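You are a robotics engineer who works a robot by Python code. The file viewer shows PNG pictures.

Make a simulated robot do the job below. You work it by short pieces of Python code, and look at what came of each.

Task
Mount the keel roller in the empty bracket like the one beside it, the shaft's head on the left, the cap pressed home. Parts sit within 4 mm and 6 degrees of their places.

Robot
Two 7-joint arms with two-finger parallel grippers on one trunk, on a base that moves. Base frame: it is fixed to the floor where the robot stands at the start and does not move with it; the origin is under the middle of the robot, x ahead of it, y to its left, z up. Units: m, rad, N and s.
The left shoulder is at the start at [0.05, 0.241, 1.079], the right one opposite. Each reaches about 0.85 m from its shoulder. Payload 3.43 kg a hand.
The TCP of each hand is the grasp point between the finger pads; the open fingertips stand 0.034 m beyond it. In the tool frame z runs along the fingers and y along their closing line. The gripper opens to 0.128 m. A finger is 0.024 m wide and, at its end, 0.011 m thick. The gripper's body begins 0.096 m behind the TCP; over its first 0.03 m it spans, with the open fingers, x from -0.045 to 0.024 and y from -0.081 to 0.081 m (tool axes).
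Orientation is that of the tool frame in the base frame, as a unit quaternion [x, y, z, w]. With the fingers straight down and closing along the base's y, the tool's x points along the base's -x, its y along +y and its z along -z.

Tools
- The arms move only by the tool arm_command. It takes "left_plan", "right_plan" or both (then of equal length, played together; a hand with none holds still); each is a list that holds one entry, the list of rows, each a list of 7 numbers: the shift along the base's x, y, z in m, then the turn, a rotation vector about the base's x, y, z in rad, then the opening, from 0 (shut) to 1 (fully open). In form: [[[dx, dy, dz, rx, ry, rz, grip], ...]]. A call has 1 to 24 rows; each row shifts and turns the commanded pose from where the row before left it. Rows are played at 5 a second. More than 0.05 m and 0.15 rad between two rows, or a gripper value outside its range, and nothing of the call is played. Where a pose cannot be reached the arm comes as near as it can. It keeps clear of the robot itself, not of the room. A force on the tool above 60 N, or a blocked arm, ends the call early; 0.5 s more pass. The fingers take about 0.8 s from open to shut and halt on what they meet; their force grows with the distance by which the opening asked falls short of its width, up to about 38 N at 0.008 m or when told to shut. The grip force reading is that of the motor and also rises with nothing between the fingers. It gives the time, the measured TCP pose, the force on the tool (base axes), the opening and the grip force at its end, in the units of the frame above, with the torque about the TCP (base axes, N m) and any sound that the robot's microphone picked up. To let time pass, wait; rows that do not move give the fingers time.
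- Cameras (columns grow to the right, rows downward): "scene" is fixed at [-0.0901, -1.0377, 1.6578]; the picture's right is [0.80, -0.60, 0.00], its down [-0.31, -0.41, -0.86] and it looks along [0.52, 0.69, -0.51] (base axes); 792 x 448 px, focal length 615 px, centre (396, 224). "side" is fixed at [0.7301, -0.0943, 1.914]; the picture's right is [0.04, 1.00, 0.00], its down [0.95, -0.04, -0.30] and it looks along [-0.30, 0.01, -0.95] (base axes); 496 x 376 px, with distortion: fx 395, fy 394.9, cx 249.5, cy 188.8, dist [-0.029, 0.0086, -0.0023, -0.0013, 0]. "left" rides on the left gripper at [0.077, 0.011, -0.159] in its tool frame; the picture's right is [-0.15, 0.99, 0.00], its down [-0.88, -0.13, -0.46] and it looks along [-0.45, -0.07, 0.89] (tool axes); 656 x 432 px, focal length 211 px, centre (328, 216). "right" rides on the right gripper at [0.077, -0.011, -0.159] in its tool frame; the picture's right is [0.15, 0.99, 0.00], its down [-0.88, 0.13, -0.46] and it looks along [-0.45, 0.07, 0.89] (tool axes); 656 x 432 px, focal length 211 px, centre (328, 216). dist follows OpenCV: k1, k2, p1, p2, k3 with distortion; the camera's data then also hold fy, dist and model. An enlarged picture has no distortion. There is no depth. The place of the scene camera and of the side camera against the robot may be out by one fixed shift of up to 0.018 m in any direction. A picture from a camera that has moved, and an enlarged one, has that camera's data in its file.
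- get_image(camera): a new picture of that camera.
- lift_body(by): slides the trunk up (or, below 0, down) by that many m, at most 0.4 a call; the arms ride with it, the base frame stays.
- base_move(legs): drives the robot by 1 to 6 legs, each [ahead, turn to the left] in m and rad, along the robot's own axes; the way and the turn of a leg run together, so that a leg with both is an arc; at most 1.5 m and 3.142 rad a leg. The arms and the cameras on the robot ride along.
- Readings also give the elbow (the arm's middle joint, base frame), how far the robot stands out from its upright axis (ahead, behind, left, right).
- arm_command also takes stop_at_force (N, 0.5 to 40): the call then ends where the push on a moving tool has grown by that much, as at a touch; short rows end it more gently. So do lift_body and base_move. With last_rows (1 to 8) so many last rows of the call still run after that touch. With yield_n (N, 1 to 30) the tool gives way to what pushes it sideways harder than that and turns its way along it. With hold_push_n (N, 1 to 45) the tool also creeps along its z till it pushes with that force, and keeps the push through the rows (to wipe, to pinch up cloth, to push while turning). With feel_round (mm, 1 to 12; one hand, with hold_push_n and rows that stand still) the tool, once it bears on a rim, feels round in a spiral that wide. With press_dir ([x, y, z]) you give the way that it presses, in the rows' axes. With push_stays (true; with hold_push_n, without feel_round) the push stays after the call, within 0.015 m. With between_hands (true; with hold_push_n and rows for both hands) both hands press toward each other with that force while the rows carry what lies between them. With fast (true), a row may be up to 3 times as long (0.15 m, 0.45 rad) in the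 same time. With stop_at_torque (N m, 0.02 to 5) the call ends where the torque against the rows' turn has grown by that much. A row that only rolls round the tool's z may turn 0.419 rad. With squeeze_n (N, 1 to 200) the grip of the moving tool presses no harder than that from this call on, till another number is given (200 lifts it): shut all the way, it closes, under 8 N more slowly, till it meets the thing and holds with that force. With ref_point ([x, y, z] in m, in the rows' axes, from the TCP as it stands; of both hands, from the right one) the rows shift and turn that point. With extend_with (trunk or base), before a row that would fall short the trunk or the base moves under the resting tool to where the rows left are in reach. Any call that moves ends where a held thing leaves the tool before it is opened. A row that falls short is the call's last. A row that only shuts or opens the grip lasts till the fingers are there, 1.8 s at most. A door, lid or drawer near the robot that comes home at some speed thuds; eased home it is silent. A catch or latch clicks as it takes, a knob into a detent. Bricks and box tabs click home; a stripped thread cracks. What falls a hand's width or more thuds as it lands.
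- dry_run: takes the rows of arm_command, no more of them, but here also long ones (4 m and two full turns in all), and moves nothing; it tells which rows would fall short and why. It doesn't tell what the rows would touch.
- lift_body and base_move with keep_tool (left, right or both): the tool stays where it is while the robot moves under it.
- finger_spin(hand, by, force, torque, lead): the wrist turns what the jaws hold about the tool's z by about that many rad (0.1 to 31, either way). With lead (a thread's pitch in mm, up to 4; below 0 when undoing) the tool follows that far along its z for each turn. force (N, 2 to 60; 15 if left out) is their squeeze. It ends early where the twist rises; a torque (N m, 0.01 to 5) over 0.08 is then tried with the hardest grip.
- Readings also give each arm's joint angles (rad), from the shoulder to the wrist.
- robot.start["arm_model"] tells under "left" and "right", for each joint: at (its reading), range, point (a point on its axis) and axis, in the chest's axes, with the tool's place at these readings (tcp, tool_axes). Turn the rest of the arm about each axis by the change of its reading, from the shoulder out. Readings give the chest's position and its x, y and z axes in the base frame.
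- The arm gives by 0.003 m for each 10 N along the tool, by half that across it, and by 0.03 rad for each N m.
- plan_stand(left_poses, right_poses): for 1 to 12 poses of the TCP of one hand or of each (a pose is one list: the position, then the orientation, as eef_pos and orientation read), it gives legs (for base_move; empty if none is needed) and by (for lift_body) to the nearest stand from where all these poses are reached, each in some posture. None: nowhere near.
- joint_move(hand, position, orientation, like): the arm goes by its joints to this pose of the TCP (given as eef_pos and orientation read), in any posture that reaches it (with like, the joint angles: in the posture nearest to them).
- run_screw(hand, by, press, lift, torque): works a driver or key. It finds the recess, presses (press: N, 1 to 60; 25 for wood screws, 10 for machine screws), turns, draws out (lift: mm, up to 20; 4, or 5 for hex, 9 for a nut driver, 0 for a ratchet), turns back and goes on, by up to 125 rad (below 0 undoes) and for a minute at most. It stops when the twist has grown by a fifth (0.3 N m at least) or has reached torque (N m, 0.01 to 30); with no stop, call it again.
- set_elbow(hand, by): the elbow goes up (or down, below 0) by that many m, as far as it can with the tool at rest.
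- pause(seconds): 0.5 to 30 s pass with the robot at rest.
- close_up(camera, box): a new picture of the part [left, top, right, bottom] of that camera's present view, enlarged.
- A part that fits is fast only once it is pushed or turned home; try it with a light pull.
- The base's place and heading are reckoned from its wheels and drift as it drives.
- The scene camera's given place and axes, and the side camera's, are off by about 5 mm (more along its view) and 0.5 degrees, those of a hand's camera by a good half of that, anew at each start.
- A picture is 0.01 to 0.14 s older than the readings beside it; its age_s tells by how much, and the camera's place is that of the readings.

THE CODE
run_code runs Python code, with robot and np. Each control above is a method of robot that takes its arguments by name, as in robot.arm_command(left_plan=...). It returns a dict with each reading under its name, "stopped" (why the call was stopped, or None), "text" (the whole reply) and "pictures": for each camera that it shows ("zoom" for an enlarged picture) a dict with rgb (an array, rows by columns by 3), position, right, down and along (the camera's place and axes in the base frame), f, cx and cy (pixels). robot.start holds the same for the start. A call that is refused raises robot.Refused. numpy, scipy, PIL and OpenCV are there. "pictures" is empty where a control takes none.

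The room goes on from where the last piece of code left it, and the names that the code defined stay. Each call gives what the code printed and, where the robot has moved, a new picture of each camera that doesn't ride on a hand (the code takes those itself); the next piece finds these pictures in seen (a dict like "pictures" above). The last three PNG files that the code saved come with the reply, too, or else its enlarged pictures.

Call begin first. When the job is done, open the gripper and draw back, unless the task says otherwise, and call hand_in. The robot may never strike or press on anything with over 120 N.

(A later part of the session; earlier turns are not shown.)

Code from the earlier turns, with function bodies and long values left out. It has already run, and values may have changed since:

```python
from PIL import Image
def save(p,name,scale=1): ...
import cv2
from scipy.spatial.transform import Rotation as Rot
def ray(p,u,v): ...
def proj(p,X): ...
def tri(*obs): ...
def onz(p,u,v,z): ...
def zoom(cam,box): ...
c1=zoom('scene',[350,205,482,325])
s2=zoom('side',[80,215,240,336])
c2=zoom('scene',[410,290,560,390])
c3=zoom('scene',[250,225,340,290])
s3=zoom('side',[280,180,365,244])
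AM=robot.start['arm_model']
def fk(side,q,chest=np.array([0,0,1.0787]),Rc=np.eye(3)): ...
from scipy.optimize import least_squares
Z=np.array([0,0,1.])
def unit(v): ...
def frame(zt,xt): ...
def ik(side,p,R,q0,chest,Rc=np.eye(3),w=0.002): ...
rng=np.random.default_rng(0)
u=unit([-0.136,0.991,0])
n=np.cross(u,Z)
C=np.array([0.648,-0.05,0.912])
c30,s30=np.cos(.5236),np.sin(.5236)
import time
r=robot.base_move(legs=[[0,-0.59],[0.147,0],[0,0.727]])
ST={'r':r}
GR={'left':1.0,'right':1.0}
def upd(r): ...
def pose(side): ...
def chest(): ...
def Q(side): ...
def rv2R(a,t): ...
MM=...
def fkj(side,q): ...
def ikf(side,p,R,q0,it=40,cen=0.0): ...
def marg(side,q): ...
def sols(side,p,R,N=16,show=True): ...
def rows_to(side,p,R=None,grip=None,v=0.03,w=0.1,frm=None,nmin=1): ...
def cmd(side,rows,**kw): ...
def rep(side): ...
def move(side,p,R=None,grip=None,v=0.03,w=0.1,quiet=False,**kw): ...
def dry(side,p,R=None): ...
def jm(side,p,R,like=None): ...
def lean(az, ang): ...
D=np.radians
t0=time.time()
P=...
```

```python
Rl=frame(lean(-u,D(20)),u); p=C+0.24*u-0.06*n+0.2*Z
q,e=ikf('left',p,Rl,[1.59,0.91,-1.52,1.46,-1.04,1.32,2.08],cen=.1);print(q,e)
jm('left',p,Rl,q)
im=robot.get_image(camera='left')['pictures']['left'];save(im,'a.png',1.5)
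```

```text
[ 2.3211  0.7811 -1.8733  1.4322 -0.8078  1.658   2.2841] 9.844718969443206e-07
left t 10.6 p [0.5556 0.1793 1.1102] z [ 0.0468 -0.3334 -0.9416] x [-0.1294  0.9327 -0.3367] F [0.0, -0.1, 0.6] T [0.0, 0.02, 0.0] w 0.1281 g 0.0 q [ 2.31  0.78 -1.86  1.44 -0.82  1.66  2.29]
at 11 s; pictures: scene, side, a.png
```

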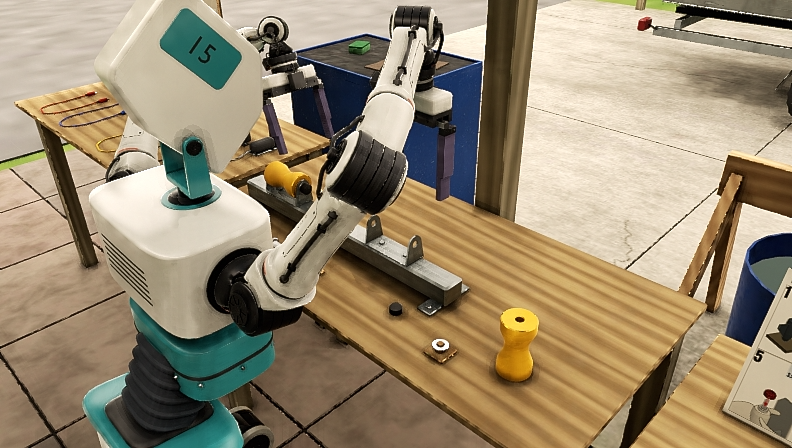

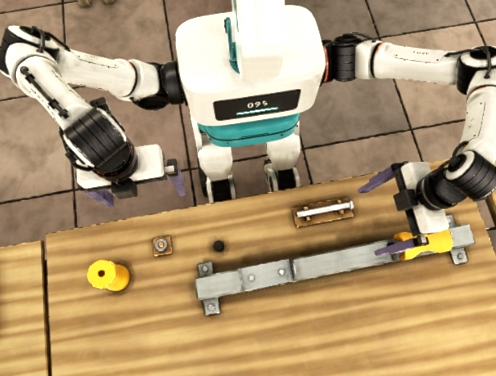

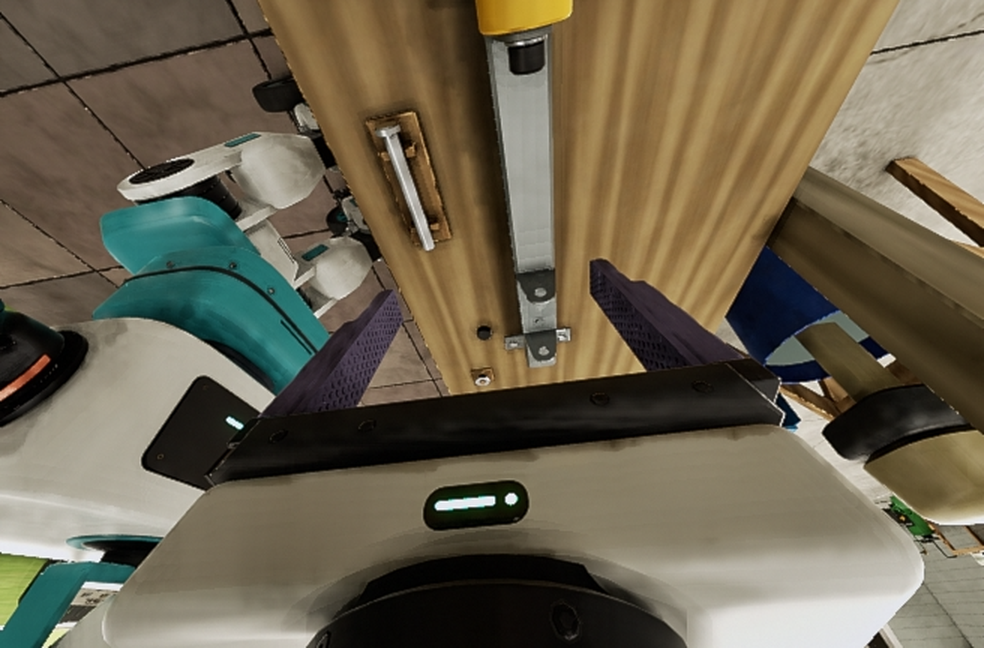

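```python
from PIL import ImageDraw
FE={'fN':[.6151,-.2162,.8095],'fF':[.715,-.2025,.8095],'bL':[.6367,-.0115,.8657],'bR':[.648,-.09,.8657],
'hL':[.6385,.0163,.910],'hR':[.6568,-.118,.910],'cap':[.5535,-.1777,.815],'peg':[.545,-.3379,.8237],'rol':[.6294,-.4609,.9234],
'tip':[.4761,.0435,.8282],'head':[.4533,.2006,.8257]}
FE={k:np.array(v) for k,v in FE.items()}
SZ={'left':(656,432),'right':(656,432),'scene':(792,448),'side':(496,376)}
def zoomat(cam,X,mag=6,full=None):
    if full is None: full=robot.get_image(camera=cam)['pictures'][cam]
    W,H=SZ[cam];uv=proj(full,X);w=int(np.ceil(W/mag));h=int(np.ceil(H/mag))
    if not(0<uv[0]<W and 0<uv[1]<H) or (np.asarray(X)-full['position'])@full['along']<0: return None
    l=int(np.clip(uv[0]-w/2,0,W-w));t=int(np.clip(uv[1]-h/2,0,H-h))
    return zoom(cam,[l,t,l+w,t+h])
VW={}
def snap(tag,cam,names):
    full=robot.get_image(camera=cam)['pictures'][cam]
    VW[tag]={'cam':cam,'full':full,'z':{},'pose':pose(cam) if cam in('left','right') else None}
    for k in names:
        z=zoomat(cam,FE[k],6,full)
        if z is not None: VW[tag]['z'][k]=z
    return full
snap('L1','left',FE)
save(zoom('side',[345,110,496,280]),'a.png',2)
save(zoom('scene',[220,0,480,210]),'b.png',1.5)
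save(VW['L1']['z']['hL'],'c.png',1.5)
```

```text
at 11 s; pictures: a.png, b.png, c.png
```

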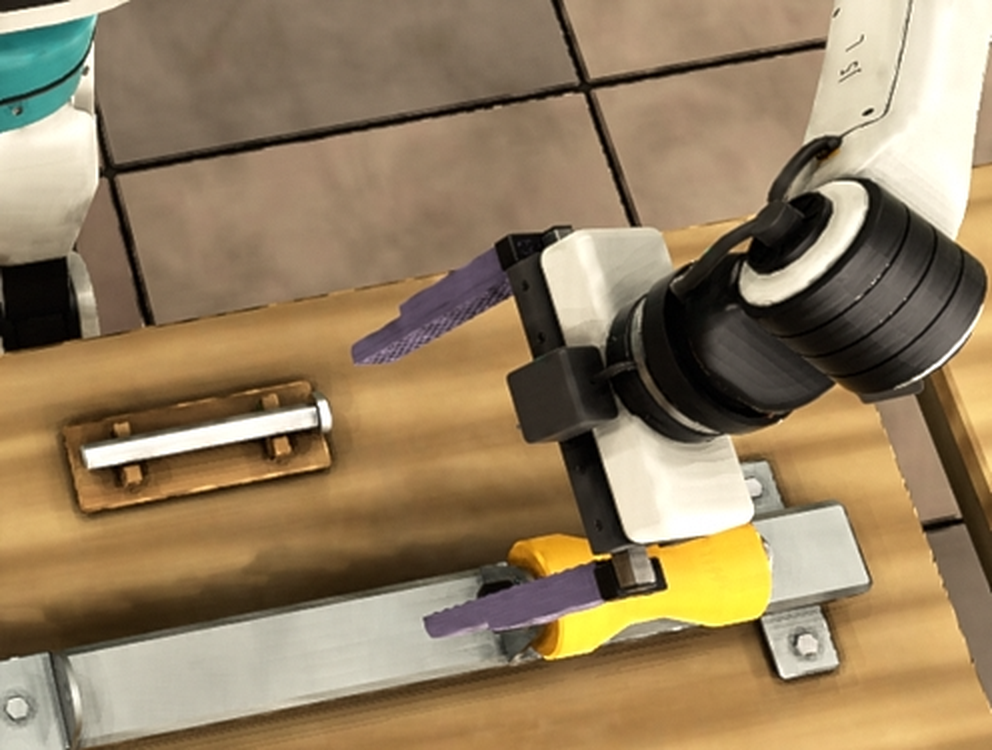

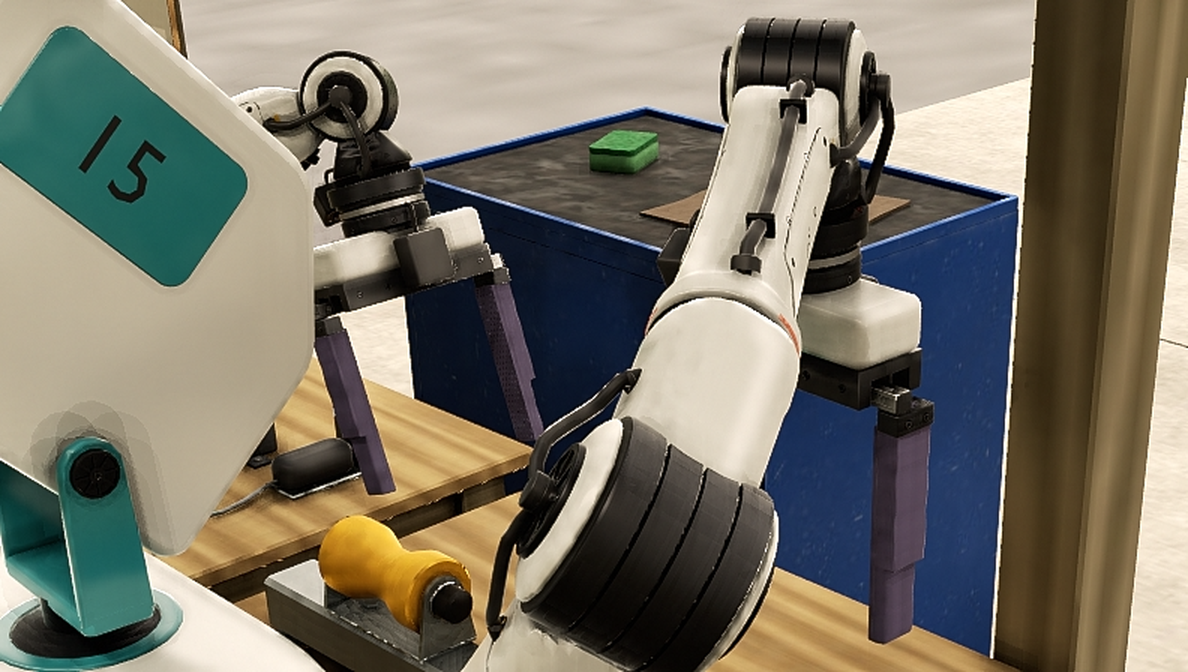

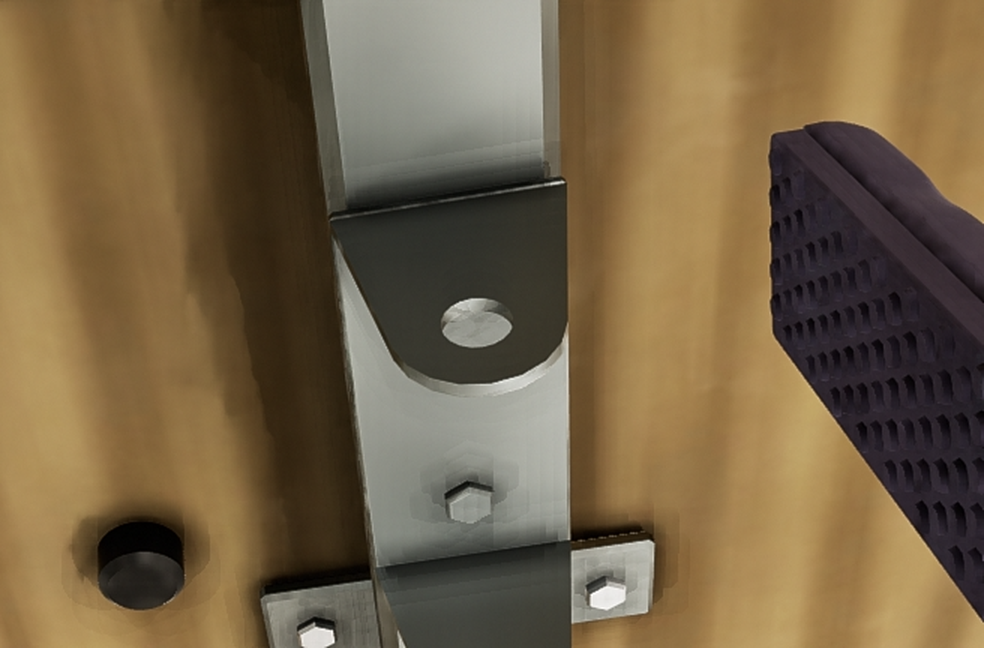

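```python
ims=[]
move('left',C+0.02*u+0.13*Z-0.09*n,frame(lean(-u,D(5)),u)); ims.append(snap('L2','left',FE))
move('left',C+0.05*u+0.09*Z+0.03*n,frame(lean(-u,D(15)),u)); ims.append(snap('L3','left',FE))
move('left',C+0.15*u+0.04*Z,frame(lean(-u,D(35)),u)); ims.append(snap('L4','left',FE))
move('left',C+0.15*u+0.06*Z-0.1*n,frame(lean(-u,D(25)),u),quiet=True)
move('left',np.array([.465,.09,.93]),frame(lean(-u,D(15)),u)); ims.append(snap('L5','left',FE))
Image.fromarray(np.vstack([np.hstack([i['rgb'] for i in ims[:2]]),np.hstack([i['rgb'] for i in ims[2:]])])).save('a.png')
```

```text
left t 12.7 p [ 0.5559 -0.0412  1.0442] z [ 0.009  -0.0928 -0.9956] x [-0.1323  0.9868 -0.0932] F [0.0, -0.1, -0.1] T [-0.03, 0.03, 0.02] w 0.1281 g 0.1 q [ 2.25  0.17 -1.85  1.4  -0.85  1.48  2.71]
left t 14.1 p [0.6713 0.0026 1.0023] z [ 0.0352 -0.2549 -0.9663] x [-0.1278  0.9579 -0.2573] F [-0.6, 0.4, 0.1] T [0.04, -0.01, 0.03] w 0.1281 g 0.1 q [ 2.01  0.19 -1.87  1.04 -0.91  1.43  2.37]
left t 15.4 p [0.6286 0.0988 0.9526] z [ 0.0816 -0.5698 -0.8177] x [-0.1176  0.8092 -0.5756] F [1.0, 0.2, -0.4] T [0.01, 0.01, 0.0] w 0.1281 g 0.1 q [ 1.87  0.74 -1.81  1.49 -0.87  1.16  2.2 ]
left t 17.8 p [0.466  0.0895 0.9293] z [ 0.0341 -0.2535 -0.9667] x [-0.1308  0.9578 -0.2558] F [0.2, -0.6, -0.3] T [-0.03, -0.02, -0.01] w 0.1281 g 0.1 q [ 2.15  0.85 -1.96  2.15 -1.12  1.18  2.76]
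at 18 s; pictures: scene, side, a.png
```

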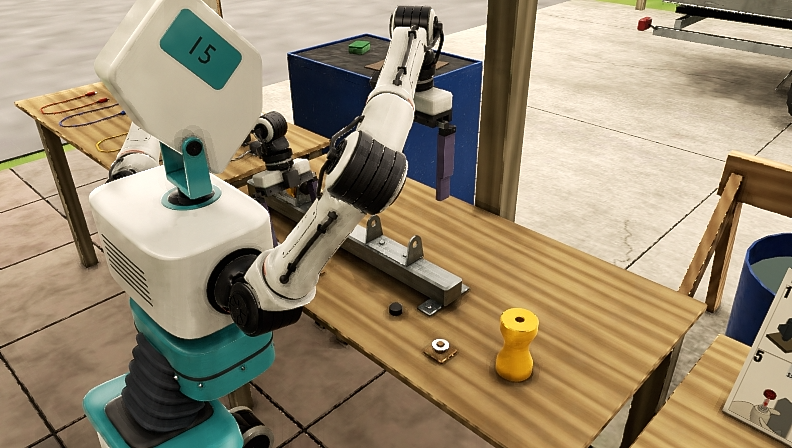

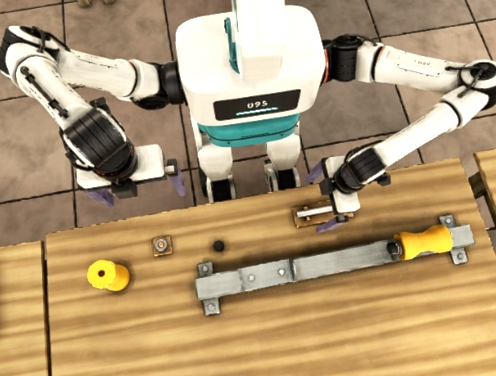

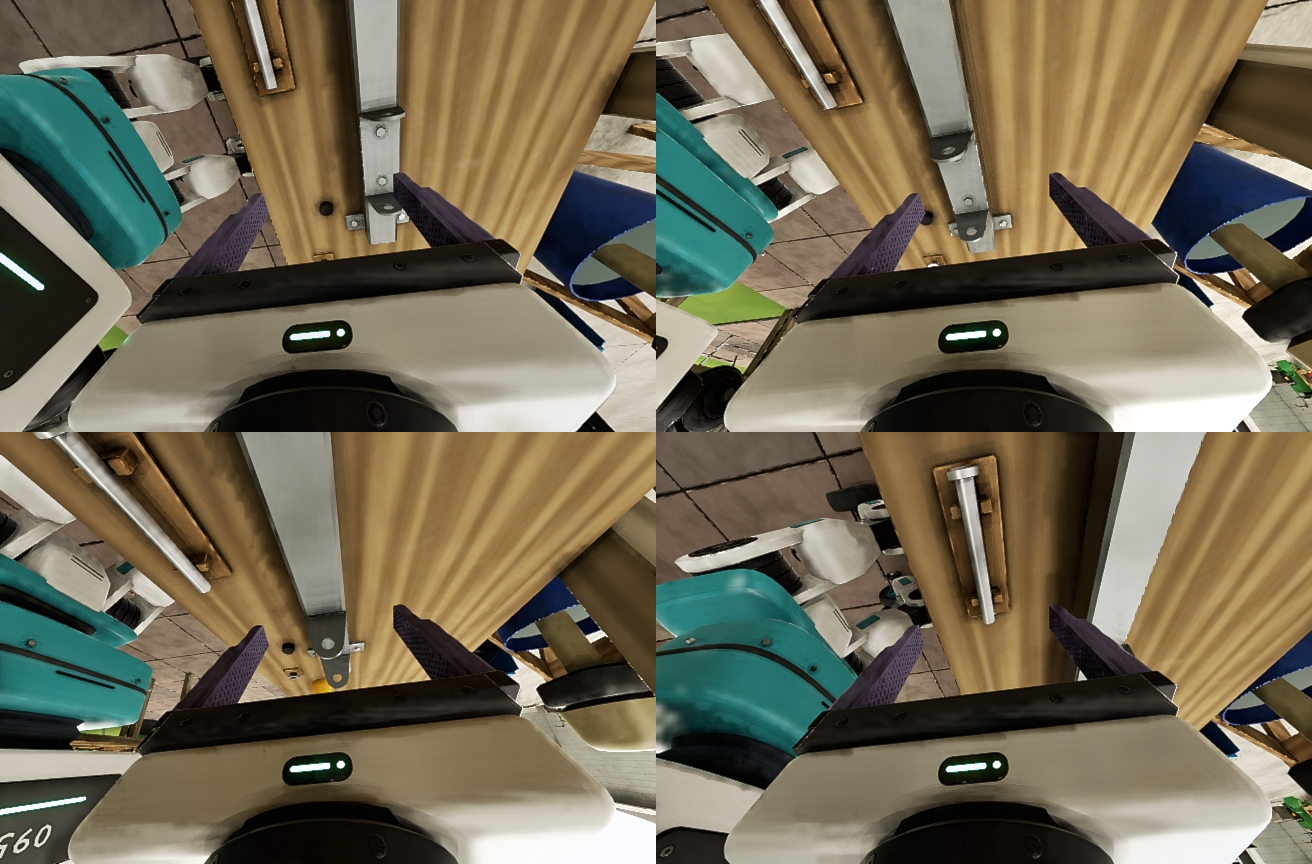

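```python
R1=frame(lean(u,D(10)),-u);p=C-0.33*u+0.17*Z-0.05*n
o=sols('right',p,R1)
q,e=ikf('right',p,R1,[1.66,1.2,-1.65,1.5,1.6,-1.56,-0.6],cen=0);print(q,e)
```

```text
0.27 [-0.66  2.3   0.86  1.27  2.26 -1.73 -1.28] elbow [ 0.37 -0.52  1.24]
   0.24 [-0.61  2.33  0.76  1.27 -0.82  1.69  1.83] elbow [ 0.37 -0.52  1.25]
   0.23 [ 2.47 -0.17  2.25  1.27 -2.41 -1.64 -2.33] elbow [ 0.4  -0.26  1.31]
   0.19 [ 2.41 -0.21  2.13  1.27  0.83  1.7   0.75] elbow [ 0.41 -0.24  1.3 ]
   0.18 [ 2.33  0.91 -2.    1.27  2.12 -1.83 -1.21] elbow [ 0.39 -0.53  1.22]
[ 2.0147  0.9396 -1.4773  1.271   1.8832 -2.0071 -1.1214] 0.00021167976100123503
at 18 s; pictures: none, as the robot has not moved
```

```python
ims=[]
move('right',C-0.33*u+0.17*Z-0.05*n,frame(lean(u,D(10)),-u)); ims.append(snap('R1','right',FE))
move('right',np.array([.54,-.27,.97]),frame(lean(u,D(10)),-u)); ims.append(snap('R2','right',FE))
move('right',C-0.15*u+0.05*Z,frame(lean(u,D(35)),-u)); ims.append(snap('R3','right',FE))
move('right',C-0.06*u+0.10*Z-0.03*n,frame(lean(u,D(15)),-u)); ims.append(snap('R4','right',FE))
Image.fromarray(np.vstack([np.hstack([i['rgb'] for i in ims[:2]]),np.hstack([i['rgb'] for i in ims[2:]])])).save('a.png')
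```

```text
right t 21.4 p [ 0.6428 -0.3829  1.0831] z [-0.0319  0.17   -0.9849] x [ 0.1388 -0.9751 -0.1728] F [0.3, 0.6, -0.5] T [-0.04, -0.06, 0.03] w 0.1279 g 0.0 q [-0.74  2.26  1.02  1.26  2.18 -1.79 -1.25]
right t 23.5 p [ 0.5409 -0.2713  0.9681] z [-0.0139  0.1686 -0.9856] x [ 0.1291 -0.9771 -0.1689] F [-0.5, 0.7, 0.0] T [0.03, -0.04, 0.01] w 0.1279 g 0.0 q [-0.74  2.14  0.98  2.    2.11 -1.4  -0.73]
right t 25.0 p [ 0.6679 -0.1991  0.9646] z [-0.0828  0.5734 -0.815 ] x [ 0.1157 -0.8068 -0.5794] F [-0.1, -0.4, -0.3] T [0.02, -0.01, 0.04] w 0.1279 g 0.1 q [-1.11  2.34  1.09  1.41  2.48 -1.22 -1.19]
right t 26.4 p [ 0.6318 -0.1245  1.0026] z [-0.036   0.2947 -0.9549] x [ 0.1244 -0.9468 -0.2969] F [0.3, -1.1, -0.6] T [0.0, -0.01, -0.01] w 0.1279 g 0.1 q [-1.17  2.56  1.44  1.48  2.09 -1.46 -0.68]
  off by [ 0.0054 -0.011  -0.0094] 0.04026930773614621
at 26 s; pictures: scene, side, a.png
```

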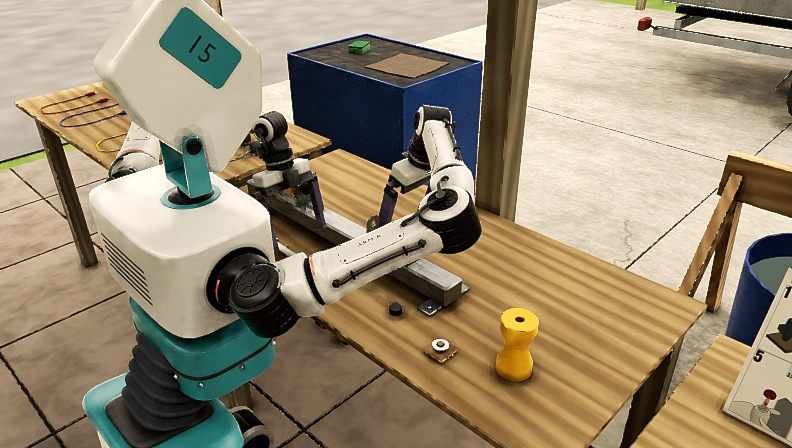

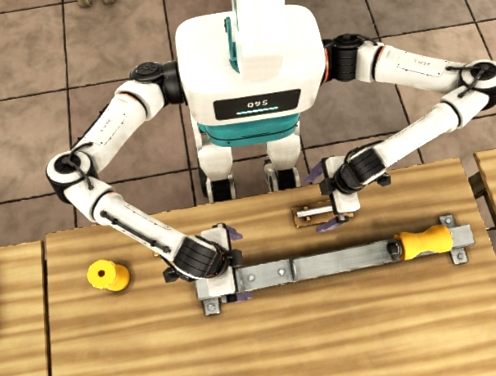

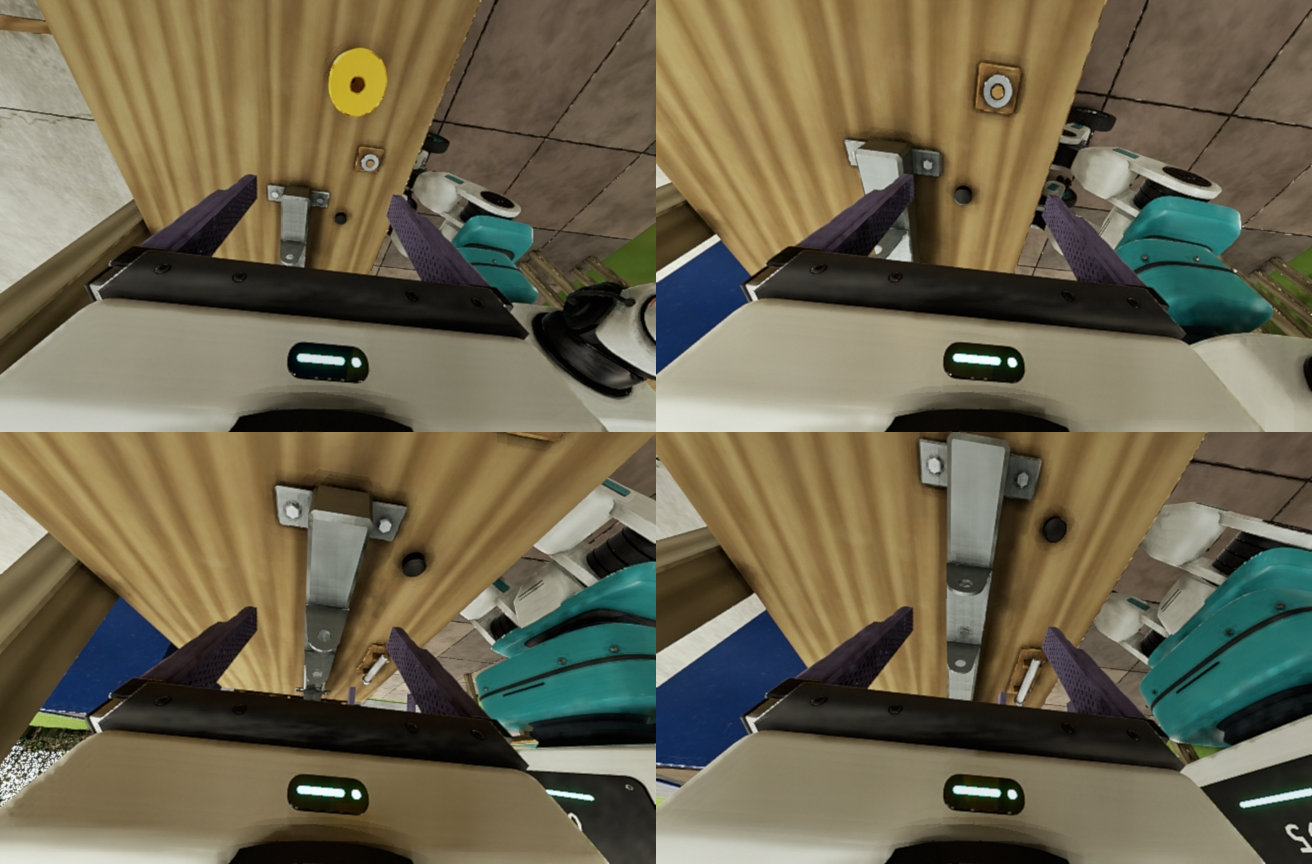

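```python
move('right',np.array([.56,-.40,1.10]),frame(lean(u,D(5)),-u))
p=np.array([.53,-.48,1.08]);Rg=frame(n,Z)
o=sols('right',p,Rg)
q,e=ikf('right',p,Rg,[0.28,1.8,-1.51,2.23,-1.42,-1.27,-0.45]);print(q,e)
```

```text
right t 29.0 p [ 0.5586 -0.3992  1.1016] z [-0.012   0.0926 -0.9956] x [ 0.1365 -0.9862 -0.0934] F [-0.7, 0.1, 0.4] T [0.0, 0.0, 0.04] w 0.1279 g 0.2 q [-0.52  2.08  1.01  1.6   2.14 -1.9  -1.06]
[ 0.6543  2.5656 -1.3018  2.5133 -1.3831 -0.7687  0.0462] 0.013059459044424482
at 29 s; pictures: scene, side
```

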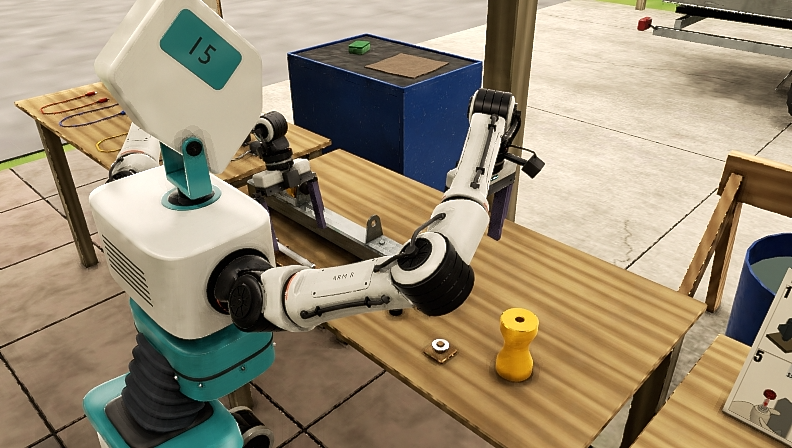

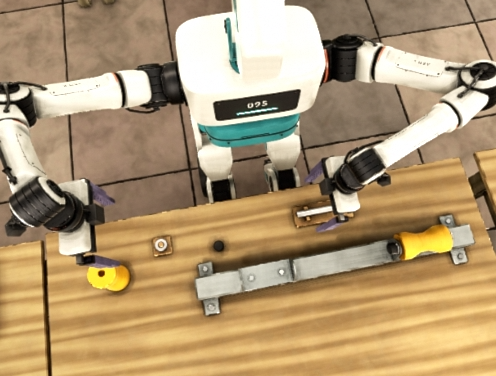

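```python
snap('SI','side',FE);snap('SC','scene',FE)
VW['SI']['z']['rol']=s2
for k in ['hL','hR','bL','fN','cap']: VW['SC']['z'][k]=c1
def patch(z,c,h,sc):
    M=np.array([[sc,0,-(c[0]-h)*sc],[0,sc,-(c[1]-h)*sc]],float)
    return cv2.warpAffine(z['rgb'].astype(np.uint8),M,(int(2*h*sc),int(2*h*sc)),flags=cv2.INTER_CUBIC)
PI={}
def montage(items,name,h=100,sc=1.0,cols=6,cen=None,gamma=1.0):
    W=int(2*h*sc);rows=(len(items)+cols-1)//cols;M=np.zeros((rows*W,cols*W,3),np.uint8)
    for i,(t,k) in enumerate(items):
        z=VW[t]['z'][k];c=proj(z,FE[k]) if cen is None else cen[(t,k)]
        P=patch(z,c,h,sc);P=(255*(P/255.)**gamma).astype(np.uint8)
        if cen is not None: cv2.drawMarker(P,(W//2,W//2),(255,0,0),cv2.MARKER_CROSS,12,1)
        cv2.putText(P,t+' '+k,(3,12),0,.45,(0,255,255),1);cv2.rectangle(P,(0,0),(W-1,W-1),(0,0,0),1)
        M[(i//cols)*W:(i//cols+1)*W,(i%cols)*W:(i%cols+1)*W]=P
        PI[(name,i)]=(t,k,c,h,sc,(i%cols)*W,(i//cols)*W,W)
    Image.fromarray(M).save(name+'.png')
OB={}
def click(name,pts):
    for x,y in pts:
        for (nm,i),(t,k,c,h,sc,x0,y0,W) in PI.items():
            if nm==name and x0<=x<x0+W and y0<=y<y0+W: OB[(t,k)]=c-h+np.array([x-x0,y-y0])/sc
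def clr(name):
    for k in [k for k in PI if k[0]==name]: del PI[k]
A=[('L1','fN'),('L1','fF'),('L1','bR'),('L2','fN'),('L2','bL'),('L2','bR'),('L3','bR'),('L3','fF'),('L3','fN'),('L4','fF'),('R1','fN'),('R1','fF'),('R2','fN'),('R3','fN'),('R3','fF'),('R4','fN'),('R4','fF'),('R4','bL'),('SI','fN'),('SI','fF'),('SI','bL'),('SI','bR'),('SC','fN'),('SC','bL')]
montage(A,'a',h=100)
B=[(t,k) for k in ['hL','hR'] for t in ['L1','L2','L3','L4','R1','R3','R4','SC']]
montage(B,'b',h=100,gamma=.7)
Cc=[(t,'cap') for t in ['L1','L2','L4','R1','R2','R3','R4','SI','SC']]+[(t,'peg') for t in ['L1','L4','R1','R2','SI','SC']]+[(t,'rol') for t in ['R1','SI','SC']]
montage(Cc,'c',h=100)
```

```text
at 29 s; pictures: a.png, b.png, c.png
```

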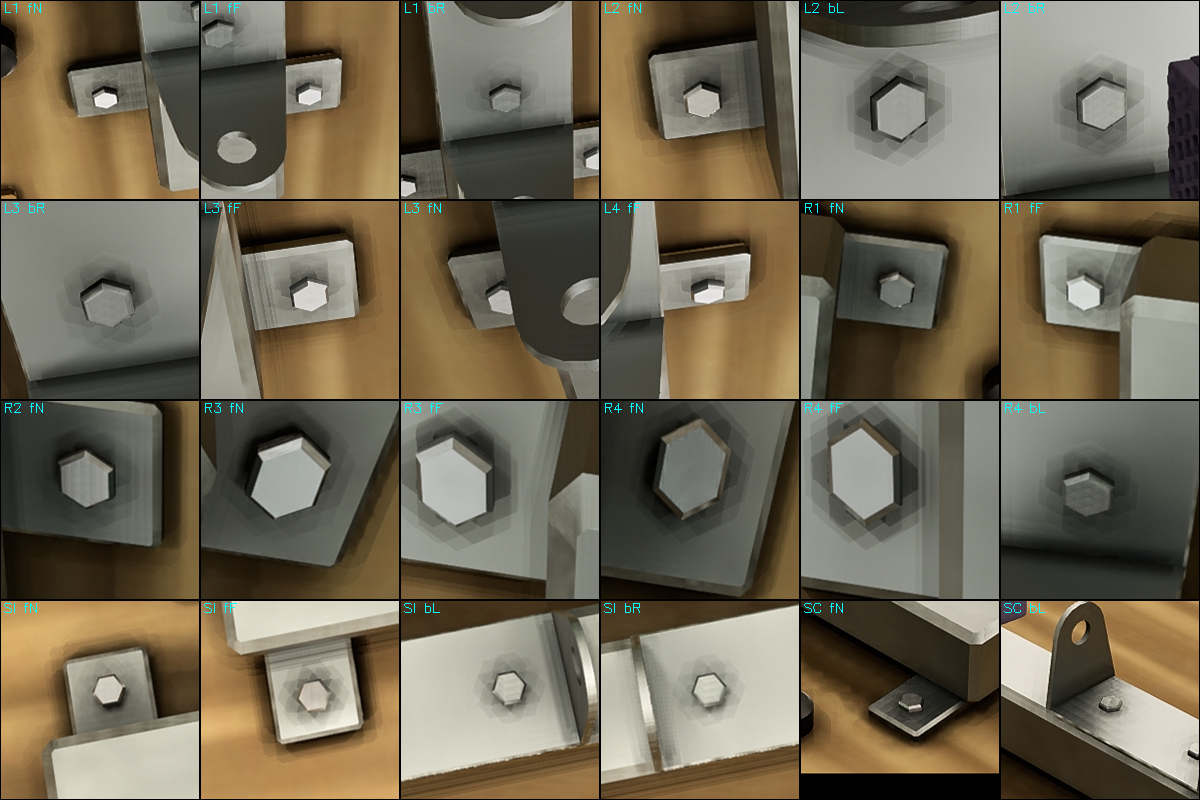

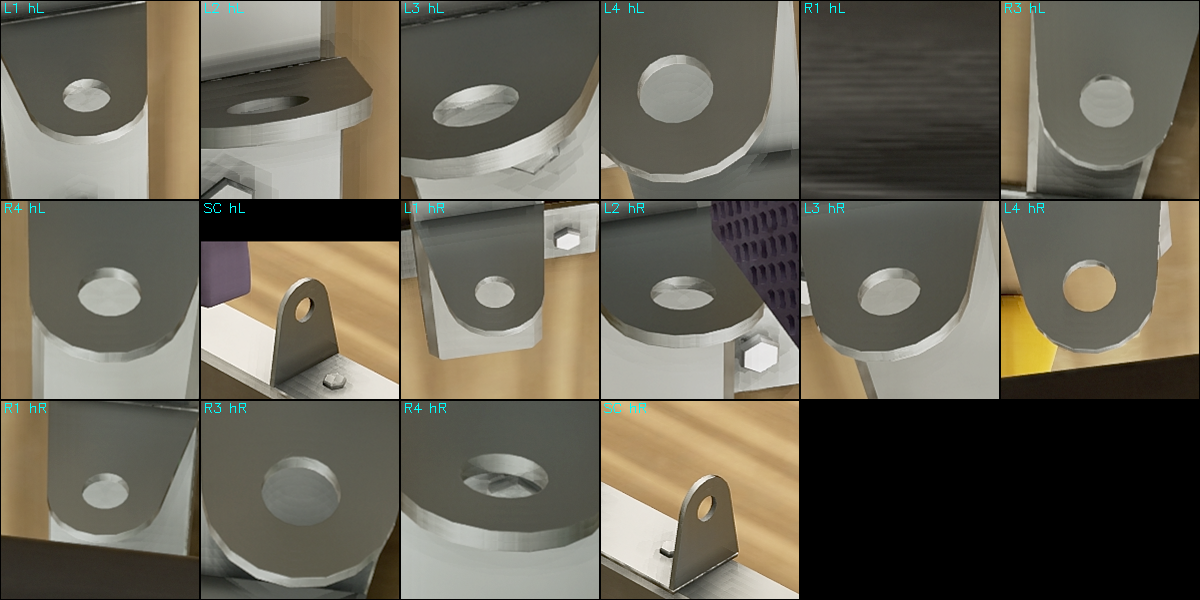

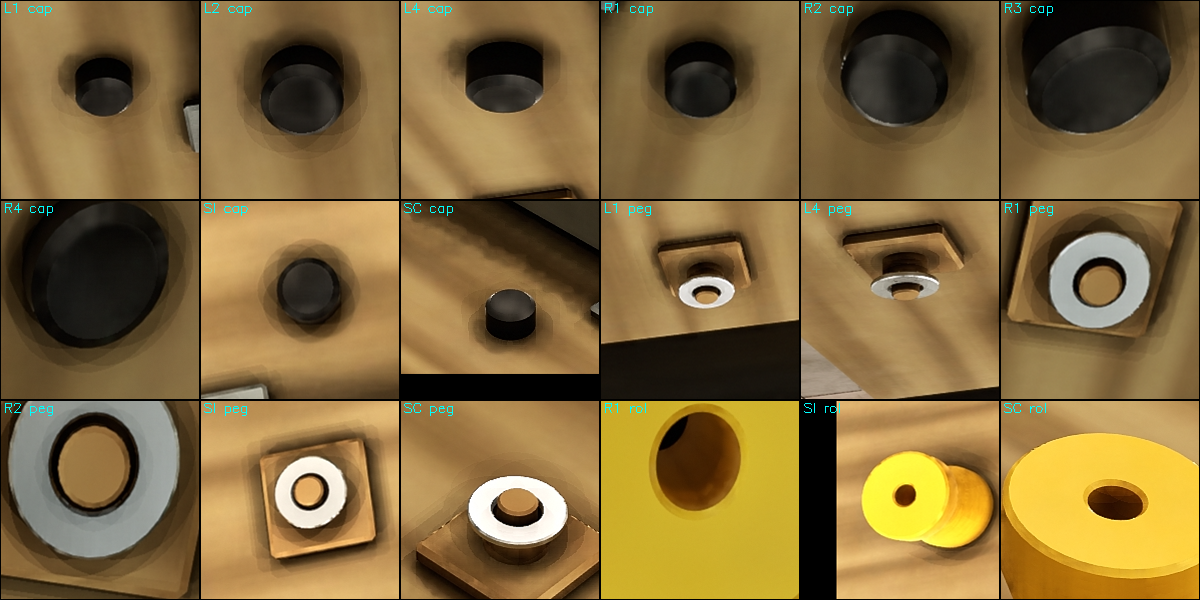

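```python
click('a',[(106,100),(310,95),(506,100),(703,102),(902,111),(1104,106),(109,306),(310,297),(709,294),(896,292),(1083,294),(85,483),(288,484),(452,486),(691,472),(863,473),(1088,497),(108,690),(314,696),(509,687),(709,690),(910,700),(1110,702)])
click('b',[(86.5,95.5),(268,104),(476,105),(675,89),(1106.5,100.5),(109,291.5),(305,309),(494.5,291.5),(683,292.5),(889,291.5),(1089,285.5),(105,491),(301,490.5),(505,475.5),(707,508)])
click('c',[(104,97),(302,102),(505,96),(700,92),(894,85),(1097,86),(99,276),(309,289),(510.5,301),(707,297),(905,294),(1100,286),(93,467),(309,490.5),(518,501),(696,458),(904,494),(1117,498.5)])
CAL={c:np.zeros(6) for c in SZ}
def corr(z,cam,cal=None,ex=None):
    c=CAL[cam] if cal is None else cal
    Rm=np.stack([z['right'],z['down'],z['along']],1)
    Uu,_,Vt=np.linalg.svd(Rm);Rm=Uu@Vt
    R2=Rm@Rot.from_rotvec(c[3:]).as_matrix();p=z['position']+Rm@c[:3]
    if ex is not None: p=p+ex[:3];R2=Rot.from_rotvec(ex[3:]).as_matrix()@R2
    o=dict(z);o.update(position=p,right=R2[:,0],down=R2[:,1],along=R2[:,2]);return o
def BA(sp=0.0005,sr=0.002,verbose=True):
    names=sorted({k for t,k in OB});tags=sorted({t for t,k in OB if VW[t]['cam'] in('left','right')});cams=list(SZ)
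    def un(x):
        F={k:x[3*i:3*i+3] for i,k in enumerate(names)};o=3*len(names)
        Cc={c:x[o+6*i:o+6*i+6] for i,c in enumerate(cams)};o+=24
        E={t:x[o+6*i:o+6*i+6] for i,t in enumerate(tags)}
        return F,Cc,E,x[-1]
    def res(x):
        F,Cc,E,th=un(x);r=[]
        for (t,k),uv in OB.items():
            cam=VW[t]['cam'];z=corr(VW[t]['z'][k],cam,Cc[cam],E.get(t));X=F[k]
            if k in('hL','hR'): X=X+u*th/2*np.sign((z['position']-X)@u)
            r+=list((proj(z,X)-uv)/1.2)
        for c in cams: r+=list(Cc[c][:3]/(0.003 if c in('left','right') else 0.015))+list(Cc[c][3:]/(0.005 if c in('left','right') else 0.009))
        for t in tags: r+=list(E[t][:3]/sp)+list(E[t][3:]/sr)
        r.append((th-.004)/.0005)
        return np.array(r)
    x0=np.r_[np.concatenate([FE[k] for k in names]),np.concatenate([CAL[c] for c in cams]),np.zeros(6*len(tags)),.004]
    s=least_squares(res,x0,x_scale=0.001,method='lm');F,Cc,E,th=un(s.x)
    sd=np.sqrt(np.diag(np.linalg.inv(s.jac.T@s.jac)))
    if verbose:
        print('rms px',np.sqrt(np.mean(s.fun[:2*len(OB)]**2))*1.2,'chi2',2*s.cost,'th',th)
        for i,k in enumerate(names): print(k,F[k],sd[3*i:3*i+3])
        for c in cams: print(c,Cc[c])
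        for t in tags: print(t,E[t])
    return F,Cc,E
F,Cc,EX=BA();FE.update(F);CAL.update(Cc)
print(unit(F['hL']-F['hR']),np.linalg.norm(F['hL']-F['hR']),unit(F['fF']-F['fN']),unit(F['bL']-F['bR']))
```

```text
rms px 0.527307385596589 chi2 35.56954993008202 th 0.003840842045013532
bL [ 0.6397 -0.017   0.8684] [0.0022 0.0015 0.0015]
bR [ 0.652  -0.096   0.8672] [0.0022 0.0015 0.0016]
cap [ 0.5556 -0.1843  0.8152] [0.0023 0.0015 0.0015]
fF [ 0.7216 -0.2068  0.811 ] [0.0023 0.0015 0.0016]
fN [ 0.6182 -0.2225  0.8114] [0.0023 0.0015 0.0015]
hL [0.6356 0.0108 0.9098] [0.0022 0.0015 0.0014]
hR [ 0.6558 -0.1235  0.9092] [0.0022 0.0014 0.0014]
peg [ 0.5476 -0.3449  0.8243] [0.0023 0.0016 0.0017]
rol [ 0.6326 -0.4694  0.9256] [0.0023 0.0017 0.0021]
left [ 0.0018  0.0029 -0.0035 -0.004  -0.0007  0.0033]
right [ 0.0019 -0.0014 -0.0004  0.0014 -0.0014 -0.0001]
scene [ 0.0017  0.0003 -0.0186  0.0014 -0.0015  0.0019]
side [-0.0074  0.0092 -0.008   0.0024 -0.0018  0.0023]
L1 [-0.0002  0.0001 -0.0001  0.0003  0.0009 -0.0016]
L2 [-0.     -0.0002  0.     -0.0007  0.0003  0.0001]
L3 [ 0.0001  0.0002  0.     -0.0002 -0.001   0.0009]
L4 [ 0.0002 -0.0001  0.0001 -0.0001 -0.0005  0.0003]
R1 [ 0.0001  0.0002 -0.0001  0.0005 -0.001  -0.0012]
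R2 [ 0.0001  0.0001  0.0001  0.0008 -0.0007  0.0007]
R3 [-0.0004 -0.0003 -0.0002 -0.0012  0.002   0.0002]
R4 [ 0.0001 -0.      0.     -0.0003 -0.0005  0.001 ]
[-0.1491  0.9888  0.0042] 0.135896426030355 [ 0.9888  0.1494 -0.0033] [-0.1541  0.9879  0.0152]
at 29 s; pictures: none, as the robot has not moved
```

```python
u=unit([-0.149,0.9888,0]);n=np.cross(u,Z);C=(FE['hL']+FE['hR'])/2
def T2W(side,x): p,R=pose(side);return p+np.asarray(x)@R.T
def draw(z,cam,polys,sc=1.5,col=(0,255,0),img=None,closed=True):
    zc=corr(z,cam)
    im=cv2.resize(z['rgb'].astype(np.uint8),None,fx=sc,fy=sc,interpolation=cv2.INTER_CUBIC) if img is None else img
    for P in polys:
        uv=(proj(zc,np.atleast_2d(P))+.5)*sc-.5
        if len(uv)==1: cv2.drawMarker(im,tuple(int(round(a)) for a in uv[0]),col,cv2.MARKER_CROSS,10,1)
        else: cv2.polylines(im,[np.round(uv*16).astype(np.int32)],closed,col,1,cv2.LINE_AA,4)
    return im
FZ={};ims=[]
for s in ['left','right']:
    w=ST['r'][s+'_width'];row=[]
    for sg in (-1,1):
        z=zoomat(s,T2W(s,[0,sg*w/2,.025]));FZ[(s,sg)]=(z,pose(s),w)
        row.append(draw(z,s,[T2W(s,[[.012,sg*w/2,0],[.012,sg*w/2,.034],[-.012,sg*w/2,.034],[-.012,sg*w/2,0]])],sc=1))
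    ims.append(np.hstack(row))
Image.fromarray(np.vstack(ims)).save('a.png')
```

```text
at 29 s; pictures: a.png
```

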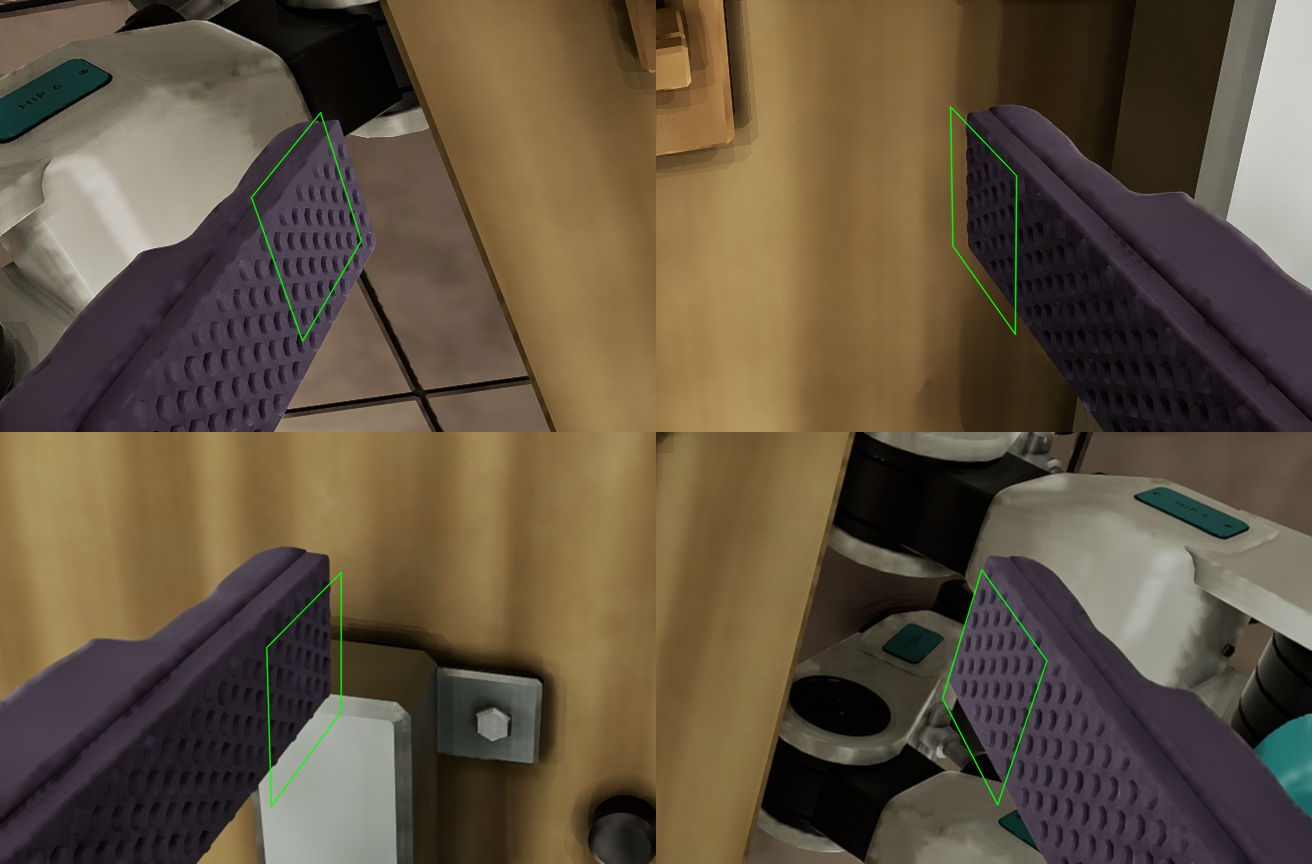

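```python
FO={('left',-1):[(338,119),(376,243)],('left',1):[(311,113),(313,246)],('right',-1):[(329,123),(330,264)],('right',1):[(331,124),(294,250)]}
def BA(sp=0.0005,sr=0.002,verbose=True):
    names=sorted({k for t,k in OB});tags=sorted({t for t,k in OB if VW[t]['cam'] in('left','right')});cams=list(SZ)
    def un(x):
        F={k:x[3*i:3*i+3] for i,k in enumerate(names)};o=3*len(names)
        Cc={c:x[o+6*i:o+6*i+6] for i,c in enumerate(cams)};o+=24
        E={t:x[o+6*i:o+6*i+6] for i,t in enumerate(tags)}
        return F,Cc,E,x[-4:]
    def res(x):
        F,Cc,E,(th,hw,dy,zt)=un(x);r=[]
        for (t,k),uv in OB.items():
            cam=VW[t]['cam'];z=corr(VW[t]['z'][k],cam,Cc[cam],E.get(t));X=F[k]
            if k in('hL','hR'): X=X+u*th/2*np.sign((z['position']-X)@u)
            r+=list((proj(z,X)-uv)/1.2)
        for (s,sg),uv in FO.items():
            z,(p,R),w=FZ[(s,sg)];X=p+np.array([[hw,sg*(w/2+dy),zt],[-hw,sg*(w/2+dy),zt]])@R.T
            r+=list(((proj(corr(z,s,Cc[s]),X)-np.array(uv))/2.5).ravel())
        for c in cams: r+=list(Cc[c][:3]/(0.003 if c in('left','right') else 0.015))+list(Cc[c][3:]/(0.005 if c in('left','right') else 0.009))
        for t in tags: r+=list(E[t][:3]/sp)+list(E[t][3:]/sr)
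        r+=[(th-.004)/.0005,(hw-.012)/.001,dy/.0005,(zt-.034)/.0005]
        return np.array(r)
    x0=np.r_[np.concatenate([FE[k] for k in names]),np.concatenate([CAL[c] for c in cams]),np.zeros(6*len(tags)),.004,.012,0,.034]
    s=least_squares(res,x0,x_scale=0.001,method='lm');F,Cc,E,th=un(s.x)
    sd=np.sqrt(np.diag(np.linalg.inv(s.jac.T@s.jac)))
    if verbose:
        print('rms px',np.sqrt(np.mean(s.fun[:2*len(OB)]**2))*1.2,'chi2',2*s.cost,'th',th,'finger res',s.fun[2*len(OB):2*len(OB)+16]*2.5)
        for i,k in enumerate(names): print(k,F[k],sd[3*i:3*i+3])
        for c in cams: print(c,Cc[c])
        for t in tags: print(t,E[t])
    return F,Cc,E
F,Cc,EX=BA();FE.update(F);CAL.update(Cc)
print(unit(F['hL']-F['hR']),np.linalg.norm(F['hL']-F['hR']),unit(F['fF']-F['fN']),unit(F['bL']-F['bR']))
```

```text
rms px 0.5503390220568358 chi2 50.19721969095805 th [0.0038 0.0117 0.0005 0.034 ] finger res [-1.456  -0.4298 -1.0471 -0.6695 -0.0779  0.2291 -0.7136  1.6664  0.3647  0.6253 -0.0136 -1.9489 -0.7564  0.1939 -2.6874  1.4369]
bL [ 0.6376 -0.0148  0.869 ] [0.0005 0.0006 0.0007]
bR [ 0.65   -0.0937  0.8679] [0.0004 0.0007 0.0009]
cap [ 0.554  -0.1818  0.816 ] [0.0005 0.0006 0.0007]
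fF [ 0.7196 -0.204   0.8118] [0.0005 0.0007 0.0008]
fN [ 0.6164 -0.2198  0.8121] [0.0005 0.0007 0.0008]
hL [0.6334 0.0128 0.9105] [0.0004 0.0006 0.0006]
hR [ 0.6539 -0.1212  0.9099] [0.0004 0.0005 0.0006]
peg [ 0.5462 -0.3418  0.825 ] [0.0006 0.0007 0.001 ]
rol [ 0.6313 -0.4661  0.9261] [0.0007 0.0008 0.0016]
left [-0.001   0.0026 -0.0051 -0.0024  0.0004  0.0032]
right [ 0.002   0.0008  0.0021  0.0007 -0.0001 -0.    ]
scene [-0.     -0.0018 -0.0153  0.0005 -0.0023  0.0019]
side [-0.0067  0.0083 -0.0055  0.003  -0.0006  0.0007]
L1 [-0.0001  0.     -0.      0.0001  0.0006 -0.001 ]
L2 [ 0.0001 -0.0001 -0.0002  0.0005 -0.0003  0.0011]
L3 [ 0.0003  0.0004 -0.      0.0006 -0.0018  0.0012]
L4 [ 0.0004 -0.0001  0.0003 -0.001  -0.0008  0.001 ]
R1 [ 0.      0.0003 -0.      0.001  -0.0009 -0.0008]
R2 [ 0.0001  0.0001  0.0002  0.0011 -0.0005  0.0011]
R3 [-0.0007 -0.0003 -0.0004 -0.002   0.0023  0.0012]
R4 [-0.0001 -0.0003  0.0002 -0.001   0.0001  0.002 ]
[-0.151   0.9885  0.0037] 0.13559465348978567 [ 0.9885  0.1509 -0.003 ] [-0.1551  0.9878  0.014 ]
at 29 s; pictures: none, as the robot has not moved
```

```python
u=unit([-0.151,0.9885,0]);n=np.cross(u,Z);C=(FE['hL']+FE['hR'])/2;print(C)
def circ(c,ax,r,N=48):
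    ax=unit(ax);a=unit(np.cross(ax,[.3,.5,.81]));b=np.cross(ax,a);t=np.linspace(0,2*np.pi,N,endpoint=False)
    return np.asarray(c)+r*(np.outer(np.cos(t),a)+np.outer(np.sin(t),b))
ro=FE['rol'].copy()
prof=[(0,.0325),(.003,.035),(.025,.035),(.053,.024),(.073,.024),(.101,.035),(.123,.035),(.126,.0325)]
im=draw(c2,'scene',[circ(ro-Z*d,Z,r) for d,r in prof]+[circ(ro,Z,.009)]+[circ(FE['peg']-Z*.005,Z,.017),circ(FE['peg'],Z,.006)],sc=1.6)
Image.fromarray(im).save('a.png')
L5=VW['L5'];L1=VW['L1']
montage([(t,k) for k in('tip','head') for t in('L1','L2','L3','L4','L5','R3','R4') if k in VW[t]['z']],'b',h=140,cols=4)
s3c=corr(s3,'side');c3c=corr(c3,'scene')
print('shaft tip',tri((s3c,192/2,400/2),(c3c,790/1.5,440/1.5)))
print('shaft head',tri((s3c,825/2,285/2),(c3c,385/1.5,192/1.5)))
```

```text
[ 0.6437 -0.0542  0.9102]
shaft tip (array([0.4759, 0.0406, 0.83  ]), array([0.0007, 0.0007]))
shaft head (array([0.4528, 0.1984, 0.8276]), array([0.0014, 0.0014]))
at 29 s; pictures: a.png, b.png
```

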